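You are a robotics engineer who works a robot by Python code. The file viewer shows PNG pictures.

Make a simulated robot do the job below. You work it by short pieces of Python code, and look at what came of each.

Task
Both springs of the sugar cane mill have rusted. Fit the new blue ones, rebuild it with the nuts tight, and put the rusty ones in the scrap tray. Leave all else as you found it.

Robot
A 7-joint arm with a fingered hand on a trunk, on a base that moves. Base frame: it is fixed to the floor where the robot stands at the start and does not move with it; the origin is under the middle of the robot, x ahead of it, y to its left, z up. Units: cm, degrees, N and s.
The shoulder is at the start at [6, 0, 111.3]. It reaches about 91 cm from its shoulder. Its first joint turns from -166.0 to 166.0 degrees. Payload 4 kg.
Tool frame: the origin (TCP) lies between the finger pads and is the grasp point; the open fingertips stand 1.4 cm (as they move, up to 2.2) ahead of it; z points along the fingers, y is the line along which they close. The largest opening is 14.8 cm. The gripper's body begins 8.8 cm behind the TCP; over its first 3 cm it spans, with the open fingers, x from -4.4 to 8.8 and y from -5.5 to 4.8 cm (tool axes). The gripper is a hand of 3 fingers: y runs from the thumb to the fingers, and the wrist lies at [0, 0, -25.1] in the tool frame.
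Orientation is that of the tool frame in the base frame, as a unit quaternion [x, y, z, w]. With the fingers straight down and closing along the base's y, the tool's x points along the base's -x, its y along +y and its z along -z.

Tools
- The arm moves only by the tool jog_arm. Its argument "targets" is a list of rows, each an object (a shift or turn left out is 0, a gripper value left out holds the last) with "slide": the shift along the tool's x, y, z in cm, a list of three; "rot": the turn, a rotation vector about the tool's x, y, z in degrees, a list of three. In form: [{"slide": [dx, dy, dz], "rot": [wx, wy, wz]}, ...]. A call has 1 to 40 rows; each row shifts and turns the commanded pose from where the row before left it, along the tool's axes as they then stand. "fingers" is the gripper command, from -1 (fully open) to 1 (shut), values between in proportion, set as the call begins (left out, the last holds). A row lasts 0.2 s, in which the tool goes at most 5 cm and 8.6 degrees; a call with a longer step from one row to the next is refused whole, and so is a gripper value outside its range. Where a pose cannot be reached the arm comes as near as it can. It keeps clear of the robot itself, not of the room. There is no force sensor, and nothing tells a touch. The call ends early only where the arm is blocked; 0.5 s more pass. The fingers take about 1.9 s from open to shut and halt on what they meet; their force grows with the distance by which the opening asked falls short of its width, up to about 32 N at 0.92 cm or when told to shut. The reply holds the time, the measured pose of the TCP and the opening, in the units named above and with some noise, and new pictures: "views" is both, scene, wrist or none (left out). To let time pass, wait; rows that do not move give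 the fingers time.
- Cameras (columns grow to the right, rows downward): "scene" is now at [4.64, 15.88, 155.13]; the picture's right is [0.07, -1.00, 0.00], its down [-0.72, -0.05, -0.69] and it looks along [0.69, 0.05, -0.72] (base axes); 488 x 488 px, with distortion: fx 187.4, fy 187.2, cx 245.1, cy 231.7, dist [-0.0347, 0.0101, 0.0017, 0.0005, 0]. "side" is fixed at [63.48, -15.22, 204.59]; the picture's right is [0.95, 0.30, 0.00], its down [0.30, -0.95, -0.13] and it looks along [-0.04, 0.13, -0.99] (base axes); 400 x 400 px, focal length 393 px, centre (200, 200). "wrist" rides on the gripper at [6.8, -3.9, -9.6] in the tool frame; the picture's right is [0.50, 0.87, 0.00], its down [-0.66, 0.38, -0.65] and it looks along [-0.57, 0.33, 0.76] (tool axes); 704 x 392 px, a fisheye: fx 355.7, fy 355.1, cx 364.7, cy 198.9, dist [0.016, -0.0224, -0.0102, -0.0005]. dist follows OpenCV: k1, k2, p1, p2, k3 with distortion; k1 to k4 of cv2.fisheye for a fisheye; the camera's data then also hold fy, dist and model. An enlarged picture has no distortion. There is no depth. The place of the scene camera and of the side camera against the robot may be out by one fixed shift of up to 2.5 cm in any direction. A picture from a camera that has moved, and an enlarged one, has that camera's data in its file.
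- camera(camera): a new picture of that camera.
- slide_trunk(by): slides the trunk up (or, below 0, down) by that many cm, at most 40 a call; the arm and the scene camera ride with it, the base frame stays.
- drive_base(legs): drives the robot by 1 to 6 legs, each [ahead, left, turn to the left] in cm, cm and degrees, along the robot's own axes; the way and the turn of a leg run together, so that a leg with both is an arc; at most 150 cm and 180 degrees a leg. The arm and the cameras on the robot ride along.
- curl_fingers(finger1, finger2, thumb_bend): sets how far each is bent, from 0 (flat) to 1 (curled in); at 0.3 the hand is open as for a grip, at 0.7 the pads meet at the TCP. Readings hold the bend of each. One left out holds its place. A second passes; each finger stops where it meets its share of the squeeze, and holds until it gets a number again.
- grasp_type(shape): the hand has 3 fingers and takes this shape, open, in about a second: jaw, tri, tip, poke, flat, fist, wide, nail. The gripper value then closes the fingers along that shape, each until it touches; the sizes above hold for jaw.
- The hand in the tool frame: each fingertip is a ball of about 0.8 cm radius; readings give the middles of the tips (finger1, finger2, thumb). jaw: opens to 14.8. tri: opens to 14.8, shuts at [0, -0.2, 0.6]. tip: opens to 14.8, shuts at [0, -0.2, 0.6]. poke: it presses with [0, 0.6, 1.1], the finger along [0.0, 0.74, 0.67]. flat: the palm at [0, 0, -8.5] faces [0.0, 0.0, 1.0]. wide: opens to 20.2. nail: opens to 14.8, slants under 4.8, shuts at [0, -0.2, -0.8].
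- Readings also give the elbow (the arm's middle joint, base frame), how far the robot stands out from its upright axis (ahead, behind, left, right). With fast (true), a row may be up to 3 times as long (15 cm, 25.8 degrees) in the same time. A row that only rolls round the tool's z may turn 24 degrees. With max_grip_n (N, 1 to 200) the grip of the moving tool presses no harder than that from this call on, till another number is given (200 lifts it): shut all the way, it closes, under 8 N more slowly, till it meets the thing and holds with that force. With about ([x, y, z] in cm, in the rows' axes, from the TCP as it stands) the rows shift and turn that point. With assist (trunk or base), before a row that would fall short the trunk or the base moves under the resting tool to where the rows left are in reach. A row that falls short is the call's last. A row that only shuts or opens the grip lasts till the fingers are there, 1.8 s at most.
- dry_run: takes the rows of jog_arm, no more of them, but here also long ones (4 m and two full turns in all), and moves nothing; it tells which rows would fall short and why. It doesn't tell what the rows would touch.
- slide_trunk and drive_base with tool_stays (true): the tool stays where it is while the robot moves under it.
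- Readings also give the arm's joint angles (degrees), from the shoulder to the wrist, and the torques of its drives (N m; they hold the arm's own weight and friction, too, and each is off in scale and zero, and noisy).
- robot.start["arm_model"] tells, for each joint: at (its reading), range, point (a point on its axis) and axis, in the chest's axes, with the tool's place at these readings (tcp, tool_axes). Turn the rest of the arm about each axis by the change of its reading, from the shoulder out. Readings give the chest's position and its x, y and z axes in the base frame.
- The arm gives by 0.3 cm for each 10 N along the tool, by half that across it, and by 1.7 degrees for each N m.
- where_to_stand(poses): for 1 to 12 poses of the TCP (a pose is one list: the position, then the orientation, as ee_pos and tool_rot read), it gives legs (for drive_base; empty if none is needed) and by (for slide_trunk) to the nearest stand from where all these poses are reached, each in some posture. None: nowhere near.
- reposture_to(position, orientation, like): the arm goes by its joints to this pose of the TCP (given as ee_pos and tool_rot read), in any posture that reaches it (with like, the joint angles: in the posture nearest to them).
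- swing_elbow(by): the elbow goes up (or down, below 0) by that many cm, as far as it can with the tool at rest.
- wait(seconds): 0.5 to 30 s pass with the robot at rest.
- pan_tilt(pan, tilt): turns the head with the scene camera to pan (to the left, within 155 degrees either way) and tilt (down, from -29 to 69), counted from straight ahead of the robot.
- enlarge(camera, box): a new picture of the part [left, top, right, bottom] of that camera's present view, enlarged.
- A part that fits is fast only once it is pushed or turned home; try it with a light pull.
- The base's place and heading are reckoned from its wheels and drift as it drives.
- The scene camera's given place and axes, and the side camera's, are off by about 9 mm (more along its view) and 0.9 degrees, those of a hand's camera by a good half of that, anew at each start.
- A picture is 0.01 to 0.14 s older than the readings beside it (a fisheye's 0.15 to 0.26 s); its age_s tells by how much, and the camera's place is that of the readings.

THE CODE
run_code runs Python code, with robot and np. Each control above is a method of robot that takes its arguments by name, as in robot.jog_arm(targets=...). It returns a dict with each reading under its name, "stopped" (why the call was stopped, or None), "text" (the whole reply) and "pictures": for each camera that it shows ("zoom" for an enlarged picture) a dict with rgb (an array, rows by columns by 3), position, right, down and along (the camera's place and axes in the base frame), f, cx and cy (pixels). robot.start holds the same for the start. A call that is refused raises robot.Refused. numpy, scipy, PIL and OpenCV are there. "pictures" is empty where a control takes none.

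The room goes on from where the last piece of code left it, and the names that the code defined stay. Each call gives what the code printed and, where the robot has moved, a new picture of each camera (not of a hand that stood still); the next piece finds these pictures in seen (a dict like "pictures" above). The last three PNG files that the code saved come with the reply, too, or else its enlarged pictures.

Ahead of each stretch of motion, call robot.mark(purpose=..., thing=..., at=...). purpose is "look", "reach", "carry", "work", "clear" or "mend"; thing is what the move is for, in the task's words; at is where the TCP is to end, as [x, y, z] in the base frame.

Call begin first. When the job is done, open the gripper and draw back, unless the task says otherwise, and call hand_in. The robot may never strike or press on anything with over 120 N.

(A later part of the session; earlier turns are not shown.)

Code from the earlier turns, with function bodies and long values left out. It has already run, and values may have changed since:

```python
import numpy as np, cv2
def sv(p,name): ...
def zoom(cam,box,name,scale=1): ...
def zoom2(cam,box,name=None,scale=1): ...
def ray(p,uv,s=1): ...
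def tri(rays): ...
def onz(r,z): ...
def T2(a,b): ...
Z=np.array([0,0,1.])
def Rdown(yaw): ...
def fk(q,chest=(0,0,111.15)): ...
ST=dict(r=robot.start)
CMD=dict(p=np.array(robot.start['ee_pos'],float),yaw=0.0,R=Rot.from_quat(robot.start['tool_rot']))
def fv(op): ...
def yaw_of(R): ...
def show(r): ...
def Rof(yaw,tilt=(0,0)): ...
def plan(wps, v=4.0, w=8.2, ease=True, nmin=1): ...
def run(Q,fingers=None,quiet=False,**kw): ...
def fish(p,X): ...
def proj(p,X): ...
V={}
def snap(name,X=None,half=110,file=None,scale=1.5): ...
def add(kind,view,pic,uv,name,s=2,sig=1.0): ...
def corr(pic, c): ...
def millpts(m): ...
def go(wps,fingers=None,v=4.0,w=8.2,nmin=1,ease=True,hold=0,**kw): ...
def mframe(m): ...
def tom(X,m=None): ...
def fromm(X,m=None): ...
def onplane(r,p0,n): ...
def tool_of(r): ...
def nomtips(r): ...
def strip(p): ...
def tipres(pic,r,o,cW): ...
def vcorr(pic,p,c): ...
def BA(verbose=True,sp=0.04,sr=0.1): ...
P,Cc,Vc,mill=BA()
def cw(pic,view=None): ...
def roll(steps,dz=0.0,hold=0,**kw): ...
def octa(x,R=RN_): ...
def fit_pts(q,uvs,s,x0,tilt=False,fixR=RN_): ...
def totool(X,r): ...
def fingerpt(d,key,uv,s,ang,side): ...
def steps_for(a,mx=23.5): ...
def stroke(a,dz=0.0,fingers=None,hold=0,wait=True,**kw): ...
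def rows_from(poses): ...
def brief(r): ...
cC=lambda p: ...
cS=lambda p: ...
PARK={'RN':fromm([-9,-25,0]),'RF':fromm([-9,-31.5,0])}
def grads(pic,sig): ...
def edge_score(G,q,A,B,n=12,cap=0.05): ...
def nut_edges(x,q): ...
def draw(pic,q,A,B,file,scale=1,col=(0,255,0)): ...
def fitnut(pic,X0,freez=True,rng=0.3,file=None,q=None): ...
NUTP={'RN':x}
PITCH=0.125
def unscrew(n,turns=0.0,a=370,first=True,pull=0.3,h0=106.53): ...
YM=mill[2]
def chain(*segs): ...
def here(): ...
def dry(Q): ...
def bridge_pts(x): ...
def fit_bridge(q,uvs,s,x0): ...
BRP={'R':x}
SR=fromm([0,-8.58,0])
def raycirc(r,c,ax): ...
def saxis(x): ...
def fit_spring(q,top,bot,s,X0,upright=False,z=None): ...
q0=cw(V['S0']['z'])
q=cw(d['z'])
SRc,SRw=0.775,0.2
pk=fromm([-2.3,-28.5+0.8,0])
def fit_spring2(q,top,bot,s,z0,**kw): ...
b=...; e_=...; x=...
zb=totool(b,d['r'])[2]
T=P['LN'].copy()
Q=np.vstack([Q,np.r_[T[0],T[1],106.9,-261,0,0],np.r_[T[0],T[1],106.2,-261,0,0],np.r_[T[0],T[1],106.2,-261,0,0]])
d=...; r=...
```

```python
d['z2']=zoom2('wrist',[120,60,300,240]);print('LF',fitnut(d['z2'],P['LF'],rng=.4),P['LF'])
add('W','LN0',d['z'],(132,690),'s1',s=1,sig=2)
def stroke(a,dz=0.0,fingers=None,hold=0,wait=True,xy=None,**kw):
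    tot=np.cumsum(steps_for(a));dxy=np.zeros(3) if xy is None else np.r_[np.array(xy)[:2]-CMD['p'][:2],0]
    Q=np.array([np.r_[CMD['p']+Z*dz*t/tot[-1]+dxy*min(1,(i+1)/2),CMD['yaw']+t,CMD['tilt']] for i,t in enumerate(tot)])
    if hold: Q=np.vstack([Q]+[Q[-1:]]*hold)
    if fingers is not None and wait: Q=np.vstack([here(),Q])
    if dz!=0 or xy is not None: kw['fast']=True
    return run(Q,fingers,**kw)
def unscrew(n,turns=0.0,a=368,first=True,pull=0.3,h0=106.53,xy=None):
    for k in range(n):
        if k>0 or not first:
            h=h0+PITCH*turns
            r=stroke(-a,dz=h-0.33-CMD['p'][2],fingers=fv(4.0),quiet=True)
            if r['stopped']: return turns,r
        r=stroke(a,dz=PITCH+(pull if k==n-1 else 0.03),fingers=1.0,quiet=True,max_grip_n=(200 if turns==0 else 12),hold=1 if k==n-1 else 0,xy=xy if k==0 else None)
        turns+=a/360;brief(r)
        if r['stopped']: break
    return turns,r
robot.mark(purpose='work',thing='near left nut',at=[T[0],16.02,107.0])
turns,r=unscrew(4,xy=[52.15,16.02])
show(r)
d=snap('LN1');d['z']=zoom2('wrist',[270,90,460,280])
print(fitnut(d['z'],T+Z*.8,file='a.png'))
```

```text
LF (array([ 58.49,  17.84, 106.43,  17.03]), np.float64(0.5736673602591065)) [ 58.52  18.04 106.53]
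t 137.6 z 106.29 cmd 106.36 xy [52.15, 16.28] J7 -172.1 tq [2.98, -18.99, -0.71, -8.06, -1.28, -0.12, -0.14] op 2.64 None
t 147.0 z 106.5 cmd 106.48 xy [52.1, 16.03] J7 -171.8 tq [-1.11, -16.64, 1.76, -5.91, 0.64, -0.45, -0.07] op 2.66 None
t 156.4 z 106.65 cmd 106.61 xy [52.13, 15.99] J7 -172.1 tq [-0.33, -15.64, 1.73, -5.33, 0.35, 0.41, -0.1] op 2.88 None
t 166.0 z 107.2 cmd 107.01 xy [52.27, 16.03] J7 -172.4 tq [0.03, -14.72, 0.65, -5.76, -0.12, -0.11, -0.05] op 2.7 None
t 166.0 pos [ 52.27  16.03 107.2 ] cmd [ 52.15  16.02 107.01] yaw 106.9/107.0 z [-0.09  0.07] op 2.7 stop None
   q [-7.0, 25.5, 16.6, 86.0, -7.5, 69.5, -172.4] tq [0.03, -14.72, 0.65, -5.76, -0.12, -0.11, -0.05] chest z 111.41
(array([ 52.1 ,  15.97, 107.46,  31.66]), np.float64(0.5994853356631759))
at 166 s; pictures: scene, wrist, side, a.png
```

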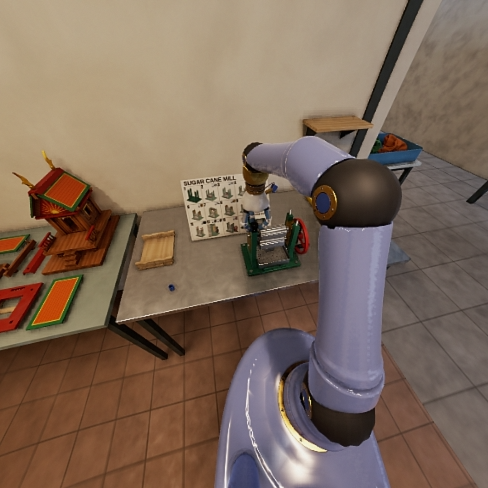

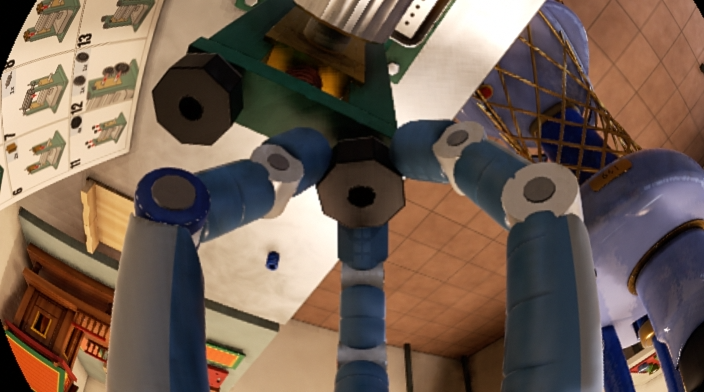

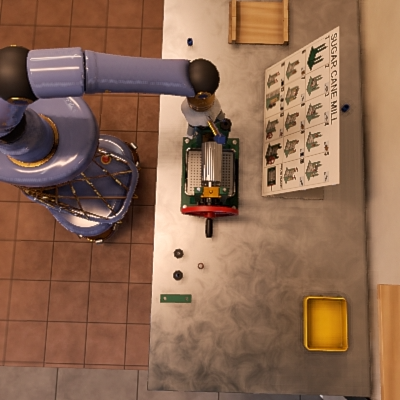

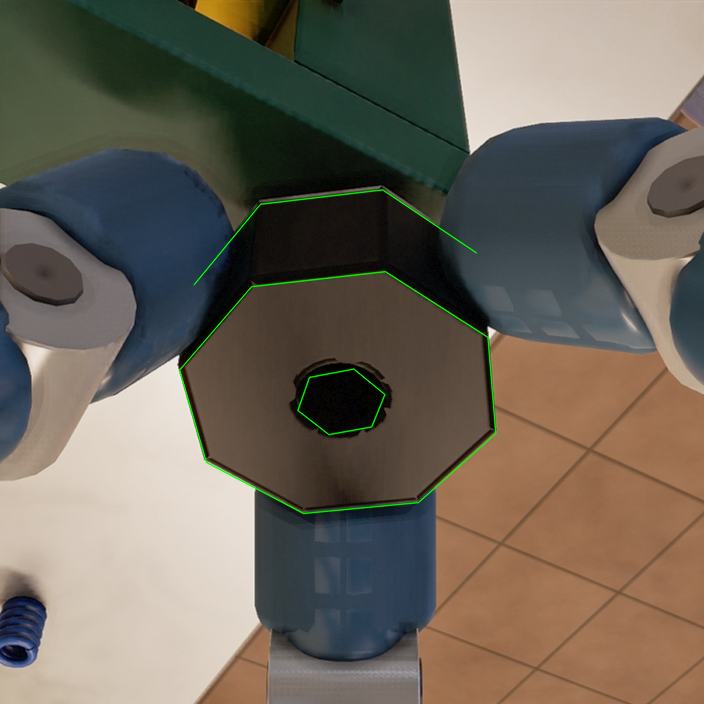

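```python
add('W','LN1',d['z'],(18,653),'s1',s=1,sig=2)
PARK['LN']=fromm([-9.5,21.5,0]);PARK['LF']=fromm([-3,21.5,0])
def park_nut(name,label,yaw1):
    pk=PARK[name];p=CMD['p'].copy();y0=CMD['yaw'];f=lambda t:y0+(yaw1-y0)*t
    robot.mark(purpose='carry',thing=label,at=[pk[0],pk[1],83.5])
    m=p*[1,1,0]
    Q=chain(([(p+Z*1.8,f(.05))],dict(v=0.9,ease=False)),([(m+(pk-m)*.35+Z*109.8,f(.2)),(m+(pk-m)*.9+Z*103,f(.5)),(pk+Z*92,f(.85)),(pk+Z*84.6,yaw1)],dict(v=4.4)))
    Q=np.vstack([Q,np.r_[pk+Z*83.9,yaw1,0,0],np.r_[pk+Z*83.5,yaw1,0,0]])
    assert dry(Q)
    r=run(Q);d=snap('pk'+name);d['z']=zoom2('wrist',[270,90,460,280])
    x,s=fitnut(d['z'],pk+Z*83.9,rng=.4);print(x,s);NUTP[name]=x
    return r,x
r,x=park_nut('LN','near left nut',25)
assert abs(x[2]-83.9)<0.3 and not r['stopped']
pk=PARK['LN'];T=np.array([58.5,17.85,106.53])
robot.mark(purpose='reach',thing='far left nut',at=[T[0],T[1],106.3])
Q=np.vstack([here(),chain(([(pk+Z*87,22)],dict(v=2.0,ease=False)),([(pk+[0.5,0,100],-40),([49,23.5,110],-130),([T[0],T[1],110],-245),([T[0],T[1],108],-260)],dict(v=4.5,w=19)))])
Q=np.vstack([Q,np.r_[T[0],T[1],106.9,-261,0,0],np.r_[T[0],T[1],106.2,-261,0,0],np.r_[T[0],T[1],106.2,-261,0,0]])
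if dry(Q):
    r=run(Q,fingers=fv(4.5),fast=True)
    d=snap('LF0');d['z']=zoom2('wrist',[270,90,460,280])
    print(fitnut(d['z'],T,file='a.png'),T)
```

```text
16 every row is in reach
t 169.6 pos [42.68 26.91 83.77] cmd [42.57 26.86 83.5 ] yaw 25.1/25.0 z [0.17 0.27] op 2.7 stop None
   q [-34.4, 41.3, 2.2, 106.4, -2.5, 32.1, -76.8] tq [0.34, -16.92, 0.26, -3.16, 0.09, -0.05, -0.12] chest z 111.38
[42.64 26.92 83.95 36.53] 0.6559634940820566
23 every row is in reach
t 175.3 pos [ 58.44  17.93 106.46] cmd [ 58.5   17.85 106.2 ] yaw 99.1/-261.0 z [-0.01  0.16] op 4.51 stop None
   q [-47.6, 47.5, -56.3, 67.7, 38.3, 83.0, 167.7] tq [-0.46, -18.18, -4.76, -4.1, 0.02, -0.07, -0.11] chest z 111.38
(array([ 58.27,  17.91, 106.58,  16.44]), np.float64(0.6934609222321362)) [ 58.5   17.85 106.53]
at 175 s; pictures: scene, wrist, side, a.png
```

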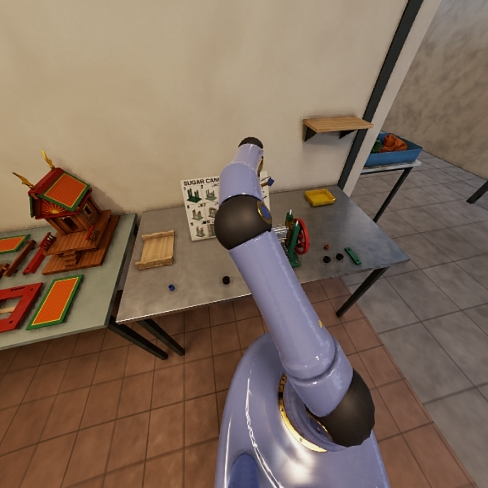

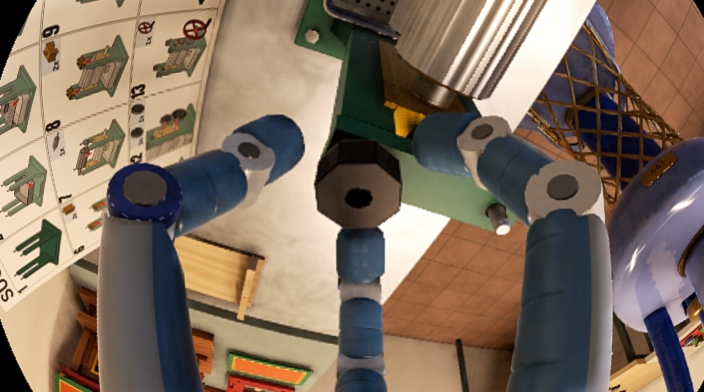

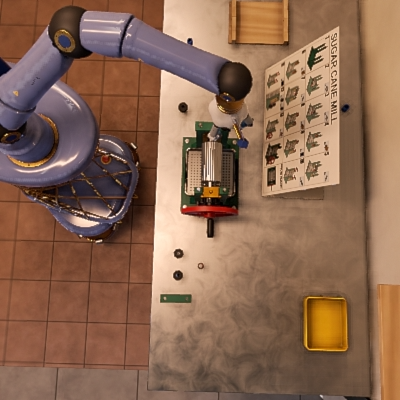

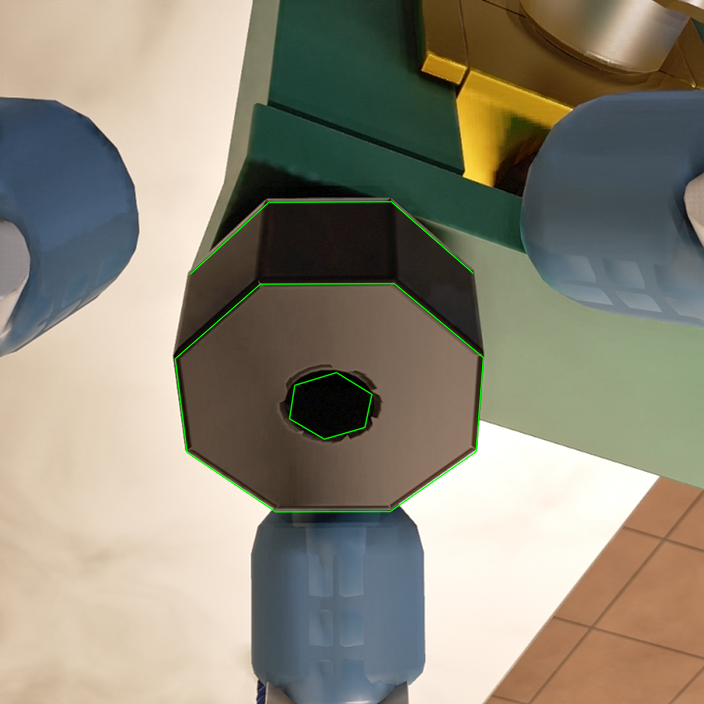

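```python
robot.mark(purpose='work',thing='far left nut',at=[58.42,17.85,107.0])
turns,r=unscrew(4,xy=[58.42,17.85])
show(r)
d=snap('LF1');d['z']=zoom2('wrist',[270,90,460,280])
x,s=fitnut(d['z'],T+Z*.8);print(x,s)
p_=zoom2('side',[175,175,241,241],'b.png',1.5)
```

```text
t 180.4 z 106.48 cmd 106.36 xy [58.64, 17.78] J7 -171.9 tq [-2.51, -20.49, 3.2, -5.47, 1.08, 0.7, -0.15] op 2.67 None
t 190.2 z 106.67 cmd 106.48 xy [58.51, 17.67] J7 -171.6 tq [-0.64, -20.92, 2.71, -6.24, 0.5, 0.1, -0.12] op 2.77 None
t 199.5 z 106.74 cmd 106.61 xy [58.35, 17.77] J7 -171.3 tq [0.58, -19.66, 1.6, -6.42, -0.19, -0.43, -0.08] op 2.57 None
t 209.5 z 107.38 cmd 107.01 xy [58.54, 17.91] J7 -171.8 tq [-0.15, -18.35, 1.25, -5.48, 0.08, -0.17, -0.02] op 2.67 None
t 209.5 pos [ 58.54  17.91 107.38] cmd [ 58.42  17.85 107.01] yaw 107.1/107.0 z [ 0.02 -0.16] op 2.67 stop None
   q [-8.6, 37.7, 17.9, 66.1, -11.1, 77.8, -171.8] tq [-0.15, -18.35, 1.25, -5.48, 0.08, -0.17, -0.02] chest z 111.3
[ 58.43  17.83 107.43  -2.95] 0.5979237801625776
at 210 s; pictures: scene, wrist, side, b.png
```

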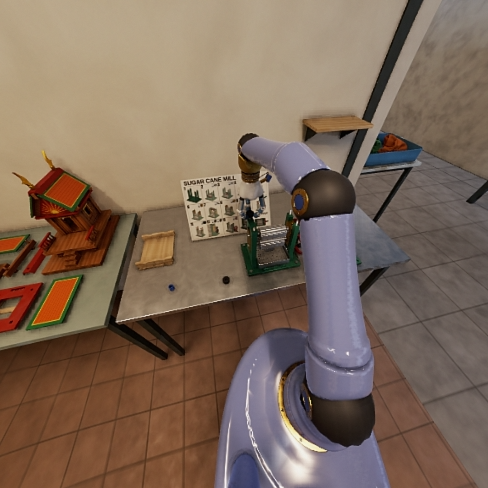

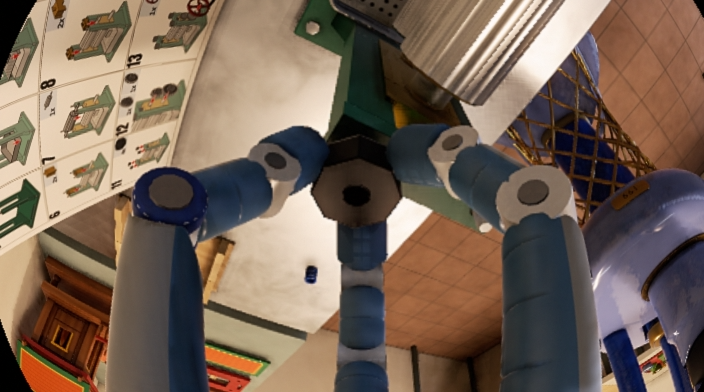

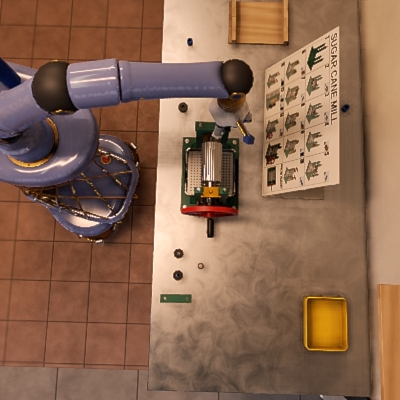

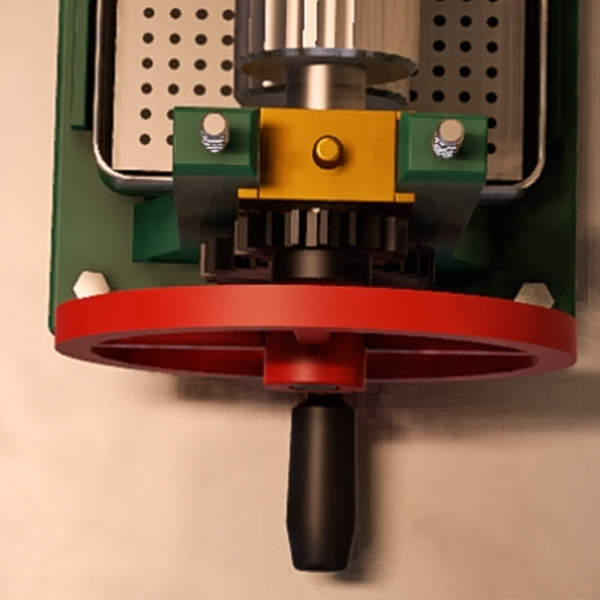

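```python
CMD['p']=CMD['p']+[0,0,0.2]
def park_nut(name,label,yaw1,zend=83.6):
    pk=PARK[name];p=CMD['p'].copy();y0=CMD['yaw'];f=lambda t:y0+(yaw1-y0)*t
    robot.mark(purpose='carry',thing=label,at=[pk[0],pk[1],zend])
    m=p*[1,1,0]
    Q=chain(([(p+Z*1.8,f(.05))],dict(v=0.9,ease=False)),([(m+(pk-m)*.35+Z*109.8,f(.2)),(m+(pk-m)*.9+Z*103,f(.5)),(pk+Z*92,f(.85)),(pk+Z*84.8,yaw1)],dict(v=4.4)))
    Q=np.vstack([Q,np.r_[pk+Z*(zend+.45),yaw1,0,0],np.r_[pk+Z*zend,yaw1,0,0]])
    assert dry(Q)
    r=run(Q);d=snap('pk'+name);d['z']=zoom2('wrist',[270,90,460,280])
    x,s=fitnut(d['z'],pk+Z*83.9,rng=.4);print(x,s);NUTP[name]=x
    return r,x
r,x=park_nut('LF','far left nut',30,83.7)
assert abs(x[2]-83.9)<0.3 and not r['stopped']
pk=PARK['LF']
YL=8.39
G=fromm([0,YL+0.66,104.45])
robot.mark(purpose='reach',thing='left bridge',at=list(G))
Q=np.vstack([here(),plan([(pk+Z*88,29),(pk+[0.5,-1,104],24),(fromm([-0.8,13.5,109.5]),18),(G+Z*3.5,YM),(G,YM)],v=4.2)]);Q=np.vstack([Q,Q[-1:]])
if dry(Q): r=run(Q,fingers=fv(5.4));print(tom(r['ee_pos']))
d=snap('BL0');d['z']=zoom2('wrist',[215,40,505,330],'a.png',1.5)
```

```text
16 every row is in reach
t 213.2 pos [48.8  28.59 83.97] cmd [48.81 28.68 83.7 ] yaw 30.0/30.0 z [-0.08 -0.14] op 2.66 stop None
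   q [-32.1, 48.2, 2.4, 90.8, -2.8, 41.2, -84.1] tq [-0.11, -19.15, 0.2, -3.84, 0.06, -0.01, -0.11] chest z 111.31
[49.03 28.51 84.08  8.43] 0.6293413039686703
13 every row is in reach
t 217.0 pos [ 55.39  17.62 104.57] cmd [ 55.19  17.58 104.45] yaw 16.6/16.3 z [-0.37  0.18] op 5.4 stop None
   q [-21.6, 32.1, -3.2, 79.0, 2.1, 69.2, -88.4] tq [-0.23, -16.48, -0.17, -5.51, -0.02, -0.05, -0.01] chest z 111.26
[  0.2    9.03 104.57]
at 217 s; pictures: scene, wrist, side, a.png
```

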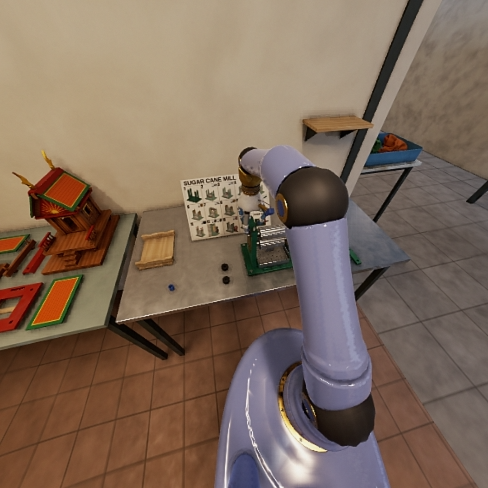

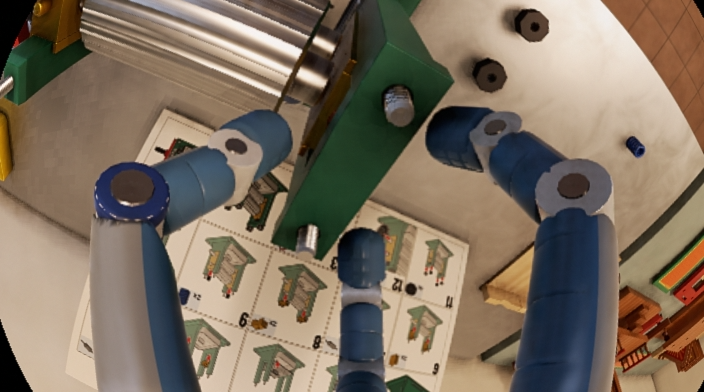

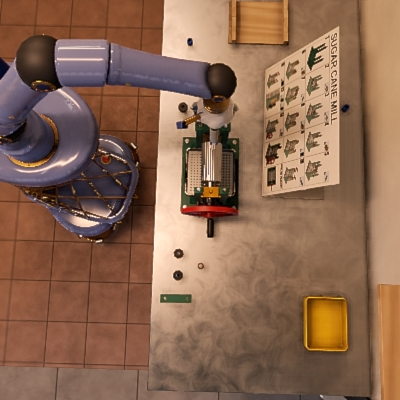

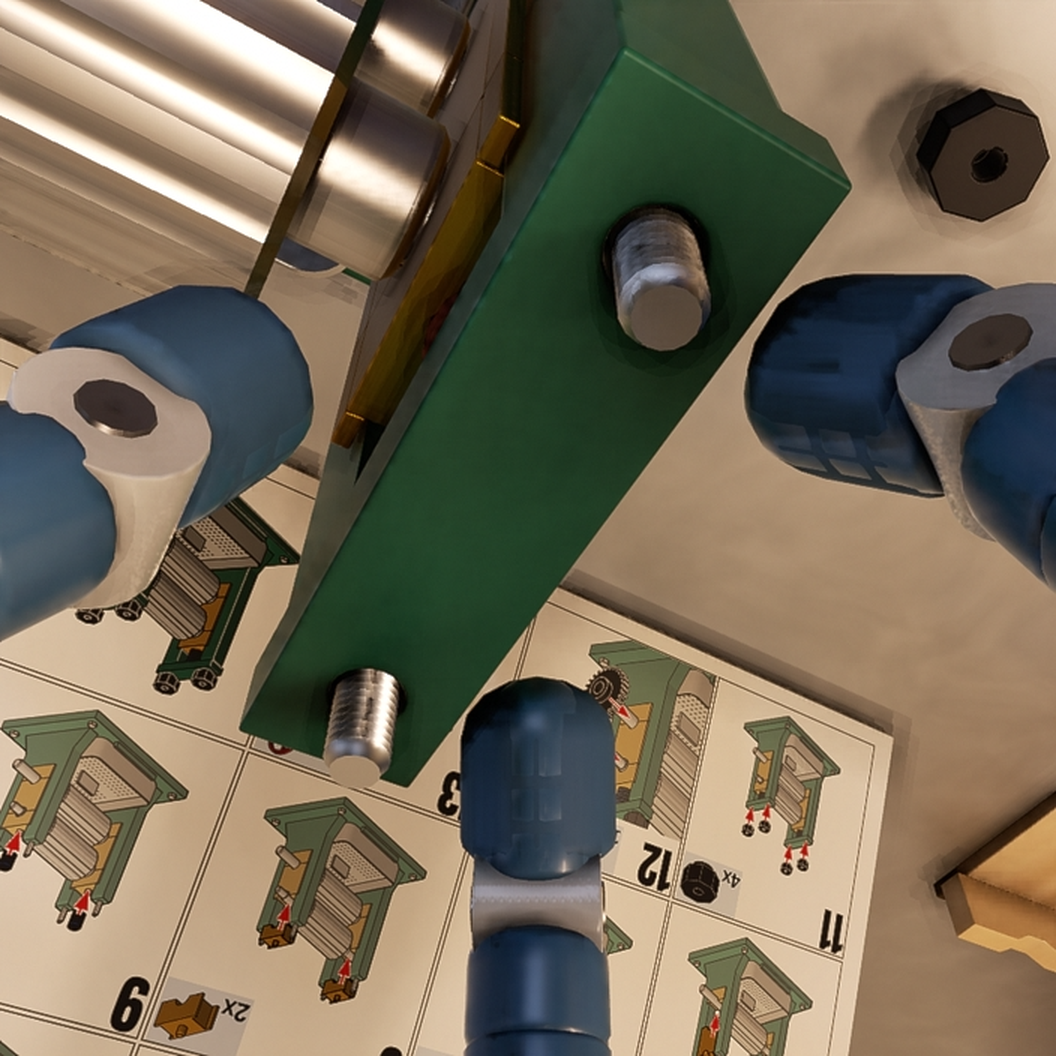

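```python
robot.mark(purpose='carry',thing='left bridge',at=list(G+Z*3.4))
r=robot.jog_arm(targets=[{}],fingers=fv(2.6),max_grip_n=10);ST['r']=r;show(r);print(r['fingertips'])
d=snap('BL1');d['z']=zoom2('wrist',[215,40,505,330],'a.png',1)
r=go([(CMD['p']+Z*3.4,None)],v=0.9,hold=1);print(r['fingertips'])
d=snap('BL2');d['z']=zoom2('wrist',[215,20,505,310],'b.png',1.5)
```

```text
t 218.3 pos [ 55.4   17.65 104.61] cmd [ 55.19  17.58 104.45] yaw 16.7/16.3 z [-0.26  0.19] op 3.15 stop None
   q [-21.6, 32.0, -3.2, 79.0, 2.1, 69.1, -88.3] tq [-0.04, -17.13, -0.18, -5.51, -0.01, 0.07, -0.06] chest z 111.26
[[1.43, 1.11, 0.44], [-1.38, 1.05, 0.26], [0.01, -2.34, 0.64]]
t 219.8 pos [ 55.13  17.38 108.02] cmd [ 55.19  17.58 107.85] yaw 16.4/16.3 z [-0.28  0.31] op 3.16 stop None
   q [-21.3, 30.2, -3.0, 75.8, 1.8, 74.2, -88.2] tq [-0.24, -17.32, -0.1, -5.9, 0.04, 0.06, -0.06] chest z 111.26
[[1.35, 0.89, 0.44], [-1.43, 0.88, 0.45], [0.01, -2.65, 0.57]]
at 220 s; pictures: scene, wrist, side, a.png, b.png
```

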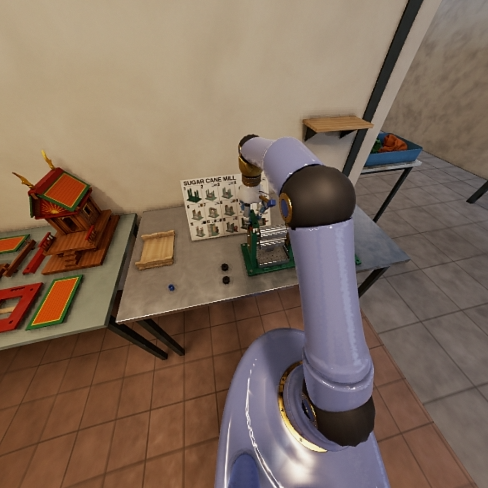

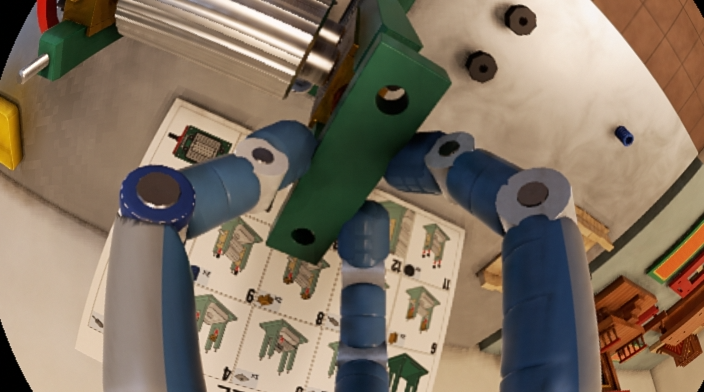

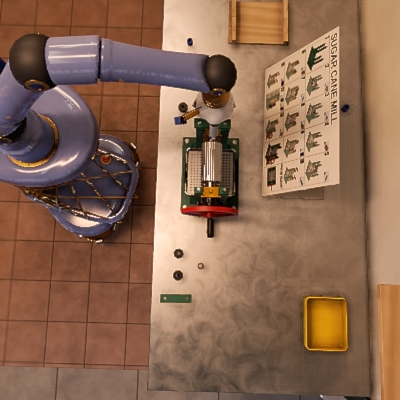

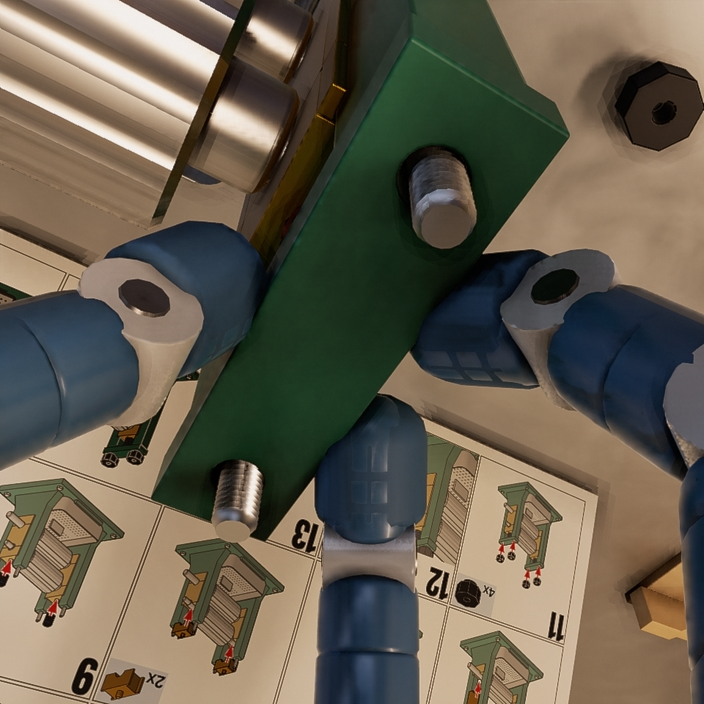

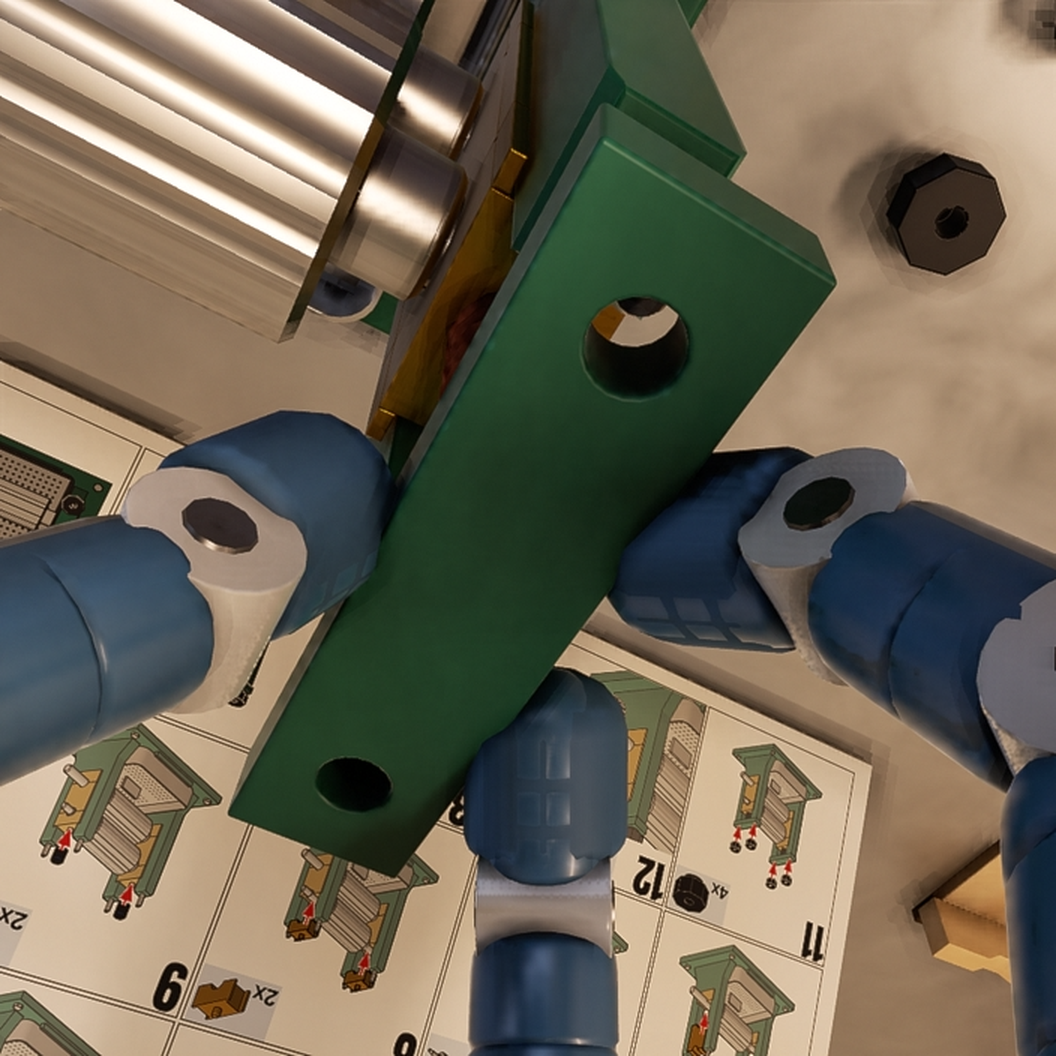

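```python
x,e_=fit_bridge(cw(V['BL2']['z']),[(605,139),(836,282),(228,814),(398,877),(636,348),(353,784),(604,102),(818,238)],1.5,np.r_[G+Z*3,YM,0,0]);print(tom(x[:3]),x[3:],e_,totool(x[:3],V['BL2']['r']))
q=cw(V['BL1']['z']);print('studs',[tom(onz(ray(q,uv,1),105.72)) for uv in [(442,227),(233,531)]])
pk=fromm([-6.2,29.3,0])
robot.mark(purpose='carry',thing='left bridge',at=[pk[0],pk[1],83.3])
Q=plan([(fromm([-1.5,15,108.8]),YM),(fromm([-5.5,27,102]),YM),(pk+Z*91,YM),(pk+Z*84.2,YM)],v=4.2)
Q=np.vstack([Q,np.r_[pk+Z*83.6,YM,0,0],np.r_[pk+Z*83.2,YM,0,0]])
assert dry(Q)
r=run(Q);print(r['fingertips'])
robot.mark(purpose='clear',thing='left bridge',at=[pk[0],pk[1],88])
r=robot.jog_arm(targets=[{}],fingers=fv(4.8));ST['r']=r;print(r['fingertips'])
d=snap('BL4');d['z']=zoom2('wrist',[215,20,505,310],'b.png',1)
SLc=fromm([0,YL,0]);G=fromm([0,YL+0.85,0])
robot.mark(purpose='reach',thing='rusty left spring',at=[G[0],G[1],102.9])
Q=plan([(pk+Z*88,YM),(fromm([-5,26,102]),YM),(fromm([-1.5,15.5,109]),YM),(G+Z*106.5,YM)],v=4.4)
assert dry(Q)
r=run(Q,fingers=fv(4.0))
r=robot.curl_fingers(finger1=0.662,finger2=0.662,thumb_bend=0.575);ST['r']=r;show(r);print(r['fingertips'],r['bend'])
d=snap('SL0');d['z']=zoom2('wrist',[245,30,475,260],'a.png',1.5)
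```

```text
[ -0.21   8.02 107.91] [16.63  0.25  2.4 ] 0.6831932635902191 [ 0.1  -0.86  0.11]
studs [array([ -3.45,   8.43, 105.72]), array([  3.29,   8.5 , 105.72])]
13 every row is in reach
t 222.7 pos [43.63 35.32 83.55] cmd [43.55 35.27 83.2 ] yaw 16.4/16.3 z [-0.11 -0.02] op 3.16 stop None
   q [-42.4, 48.8, 1.0, 90.6, -1.0, 40.7, -62.6] tq [0.02, -17.69, -0.7, -4.16, -0.14, -0.26, -0.04] chest z 111.31
[[1.53, 0.97, 0.4], [-1.43, 0.88, 0.45], [0.01, -2.65, 0.57]]
[[2.6, 1.55, 0.5], [-2.67, 1.56, 0.5], [0.06, -3.61, 0.57]]
11 every row is in reach
t 226.9 pos [ 55.25  17.97 106.95] cmd [ 55.14  17.76 106.5 ] yaw 16.4/16.3 z [-0.13  0.1 ] op 4.12 stop None
   q [-21.0, 31.0, -1.8, 76.7, 1.2, 72.5, -87.3] tq [-0.41, -17.15, -0.22, -5.25, -0.04, -0.07, -0.03] chest z 111.21
t 228.0 pos [ 55.27  17.96 106.92] cmd [ 55.14  17.76 106.5 ] yaw 16.4/16.3 z [-0.02  0.11] op 2.77 stop None
   q [-21.1, 30.9, -1.8, 76.8, 1.1, 72.3, -87.3] tq [-0.13, -16.62, -0.01, -5.48, 0.0, 0.02, -0.07] chest z 111.21
[[1.44, 0.86, 0.61], [-1.46, 0.81, 0.58], [0.03, -3.14, 0.62]] [0.65, 0.65, 0.57]
at 228 s; pictures: scene, wrist, side, b.png, a.png
```

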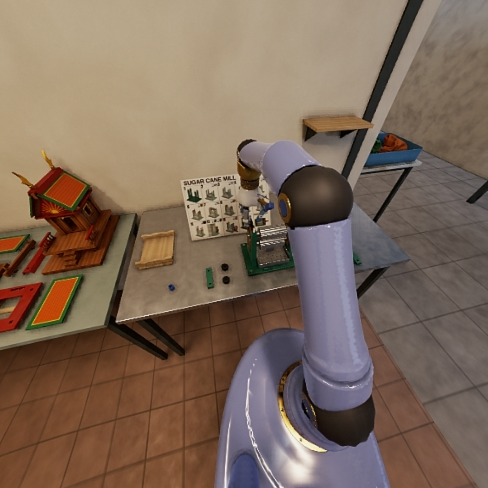

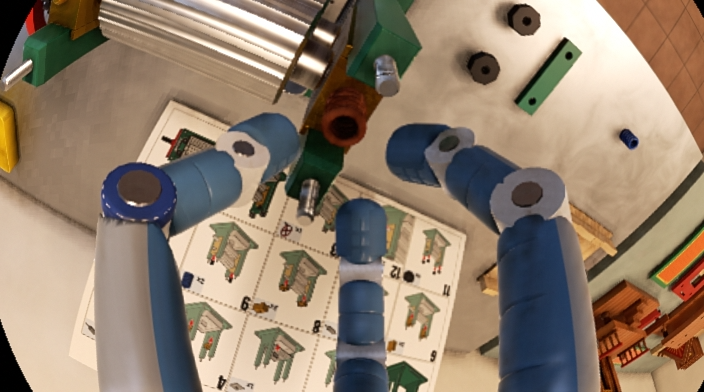

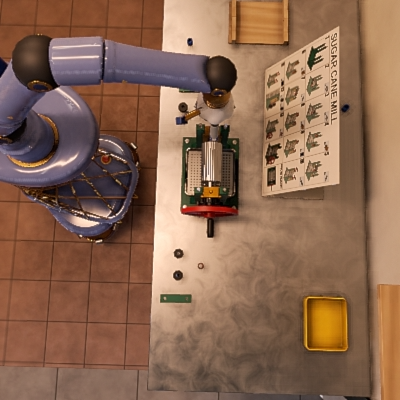

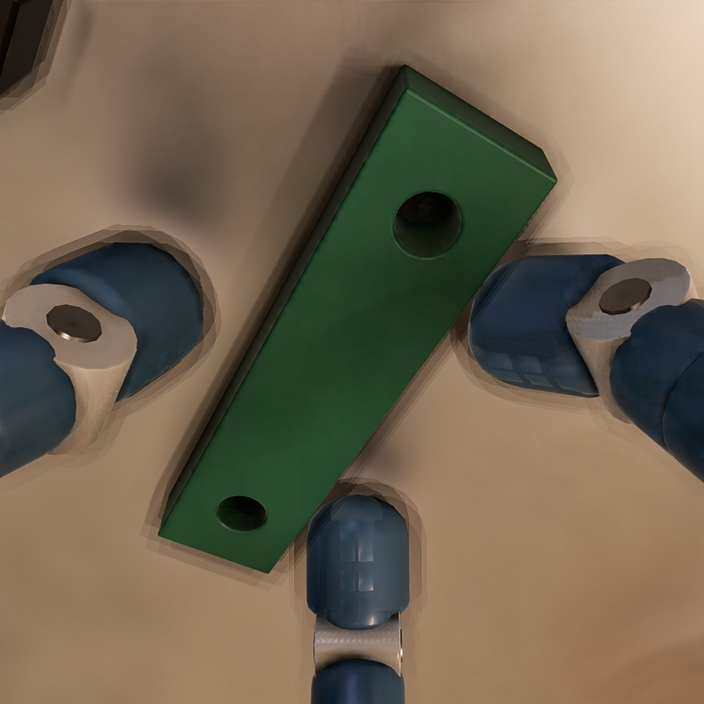

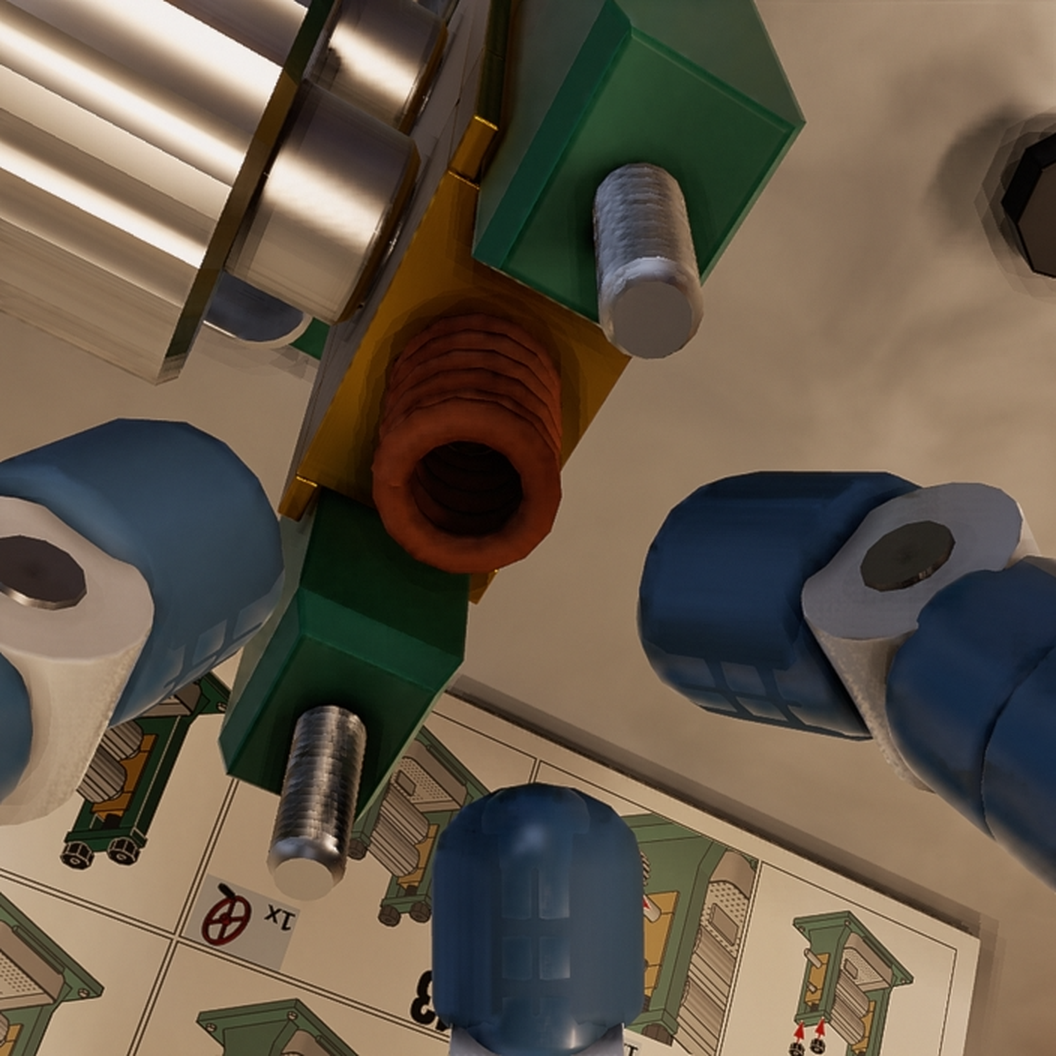

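```python
x,e_=fit_bridge(cw(V['BL4']['z']),[(408,91),(557,181),(159,535),(269,574),(427,225),(242,513),(404,65),(543,149)],1,np.r_[fromm([-6,28.5,83]),YM,0,0]);print('bridge',x,e_);BRP['L']=x
q=cw(d['z'])
print([tom(onz(ray(q,uv,1.5),z)) for uv,z in [((651,319),105.72),((303,878),105.72),((467,488),103.0)]],'TCP',tom(r['ee_pos']))
x,b,e_=fit_spring2(q,[(372,478),(562,495),(467,574),(397,545),(540,546),(411,486),(524,492),(467,442),(467,536)],[(482,314),(440,324),(525,327)],1.5,103.2)
print(tom(x[:3]),x[3:],tom(b),e_,totool(x[:3],r))
d['zS']=zoom2('wrist',[590,100,670,180],'a.png',1)
```

```text
bridge [43.6  34.38 83.04 16.6  -0.06 -0.45] 0.8401516328689875
[array([ -3.4 ,   8.32, 105.72]), array([  3.26,   8.36, 105.72]), array([ -0.07,   8.36, 103.  ])] TCP [  0.18   9.39 106.92]
[ -0.04   8.36 103.19] [1.1  1.97] [ -0.1    8.43 100.74] 0.4250925567320835 [ 0.22 -1.03  3.73]
at 228 s; pictures: a.png
```

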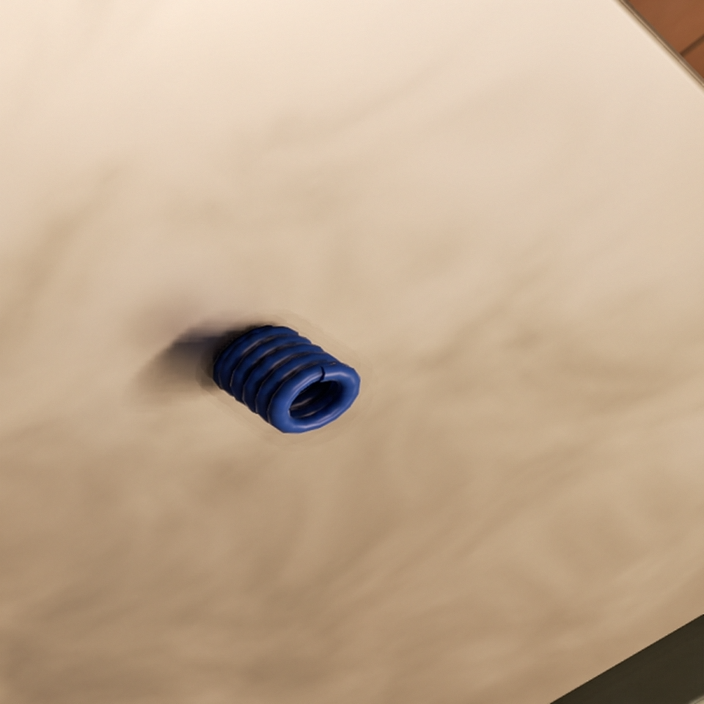

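```python
add('W','SL0',d['zS'],(315,398),'s1',s=1,sig=4)
def trel(v): return CMD['p']+CMD['R'].apply(v)
r=go([(trel([0.22,-0.18,1.5]),None),(trel([0.22,-0.18,4.0]),None)],v=1.3,hold=1);print(tom(r['ee_pos']),r['fingertips'])
d=snap('SL1');d['z']=zoom2('wrist',[245,60,475,290],'a.png',1)
assert abs(r['ee_pos'][2]-102.9)<0.25 and np.linalg.norm(tom(r['ee_pos'])[:2]-[-0.05,9.22])<0.3
r=robot.curl_fingers(finger1=0.695,finger2=0.695,thumb_bend=0.622);ST['r']=r;print(r['fingertips'],r['bend'])
robot.mark(purpose='carry',thing='rusty left spring',at=[G[0],G[1],107])
r=go([(CMD['p']+Z*4.2,YM)],v=1.0,hold=1);print(tom(r['ee_pos']),r['fingertips'],r['stands out'])
d=snap('SL3');d['z']=zoom2('wrist',[245,30,475,260],'b.png',1.5)
pSb=zoom2('side',[40,110,170,260],'c.png',2.5)
```

```text
t 229.4 pos [ 55.18  17.69 102.56] cmd [ 54.98  17.53 102.5 ] yaw 16.4/16.3 z [-0.11 -0.02] op 2.7 stop None
   q [-20.7, 32.6, -1.5, 81.5, 1.0, 66.0, -87.3] tq [0.69, -17.37, -0.01, -5.11, 0.01, -0.04, -0.13] chest z 111.21
[  0.02   9.16 102.56] [[1.44, 0.86, 0.61], [-1.46, 0.81, 0.58], [0.03, -3.14, 0.62]]
Traceback (most recent call last):
  File "code58", line 6, in <module>
    assert abs(r['ee_pos'][2]-102.9)<0.25 and np.linalg.norm(tom(r['ee_pos'])[:2]-[-0.05,9.22])<0.3
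           ^^^^^^^^^^^^^^^^^^^^^^^^^^^^^^^^^^^^^^^^^^^^^^^^^^^^^^^^^^^^^^^^^^^^^^^^^^^^^^^^^^^^^^^^
AssertionError
at 229 s; pictures: scene, wrist, side, a.png
```

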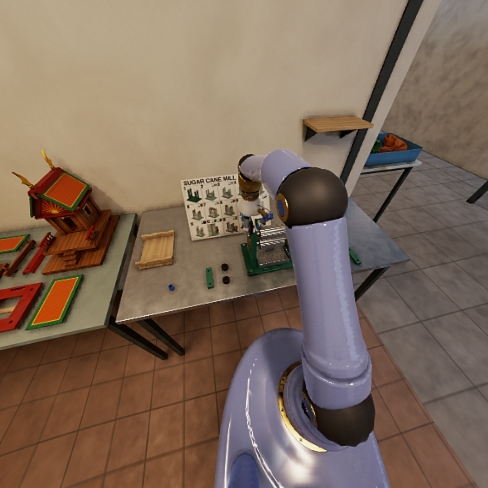

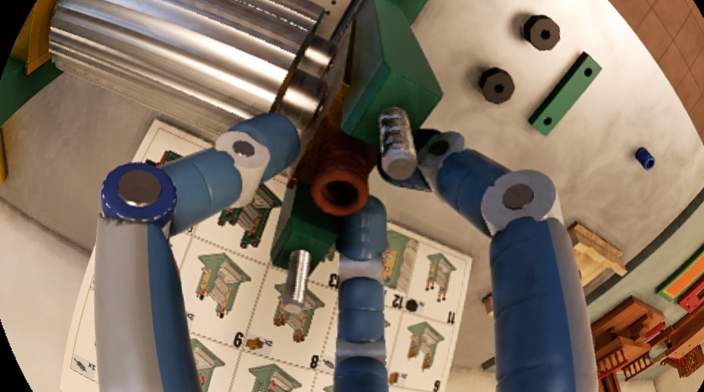

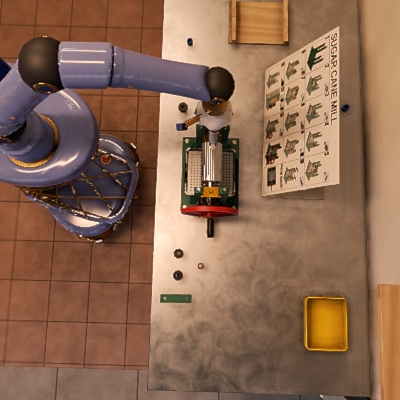

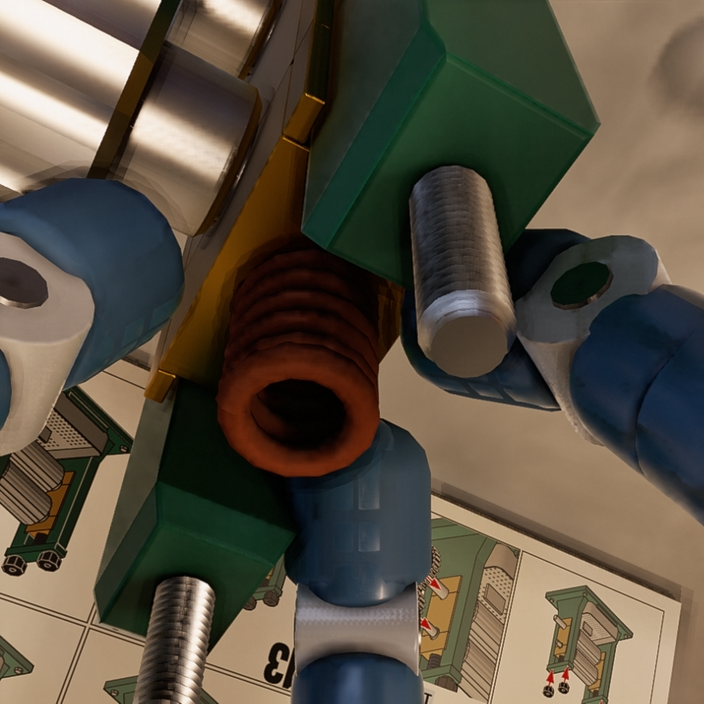

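```python
r=robot.curl_fingers(finger1=0.695,finger2=0.695,thumb_bend=0.622);ST['r']=r;print(r['fingertips'],r['bend'])
robot.mark(purpose='carry',thing='rusty left spring',at=[G[0],G[1],107])
r=go([(CMD['p']+Z*4.4,YM)],v=1.0,hold=1);print(tom(r['ee_pos']),r['fingertips'],r['stands out'])
d=snap('SL3');d['z']=zoom2('wrist',[245,30,475,260],'b.png',1.5)
pSb=zoom2('side',[30,110,180,260],'c.png',2.5)
```

```text
[[0.95, 0.59, 0.58], [-0.78, 0.53, 0.63], [0.03, -2.24, 0.59]] [0.69, 0.69, 0.61]
t 232.4 pos [ 55.15  17.6  107.07] cmd [ 54.98  17.53 106.9 ] yaw 16.4/16.3 z [-0.11 -0.02] op 1.5 stop None
   q [-22.2, 30.5, -4.0, 77.1, 2.3, 72.5, -88.4] tq [0.24, -16.28, -0.11, -5.83, 0.07, 0.0, -0.08] chest z 111.23
[ -0.04   9.08 107.07] [[0.78, 0.54, 0.59], [-0.75, 0.52, 0.52], [0.04, -2.35, 0.53]] [60.3, 28.5, 33.3, 26.1]
at 232 s; pictures: scene, wrist, side, b.png, c.png
```

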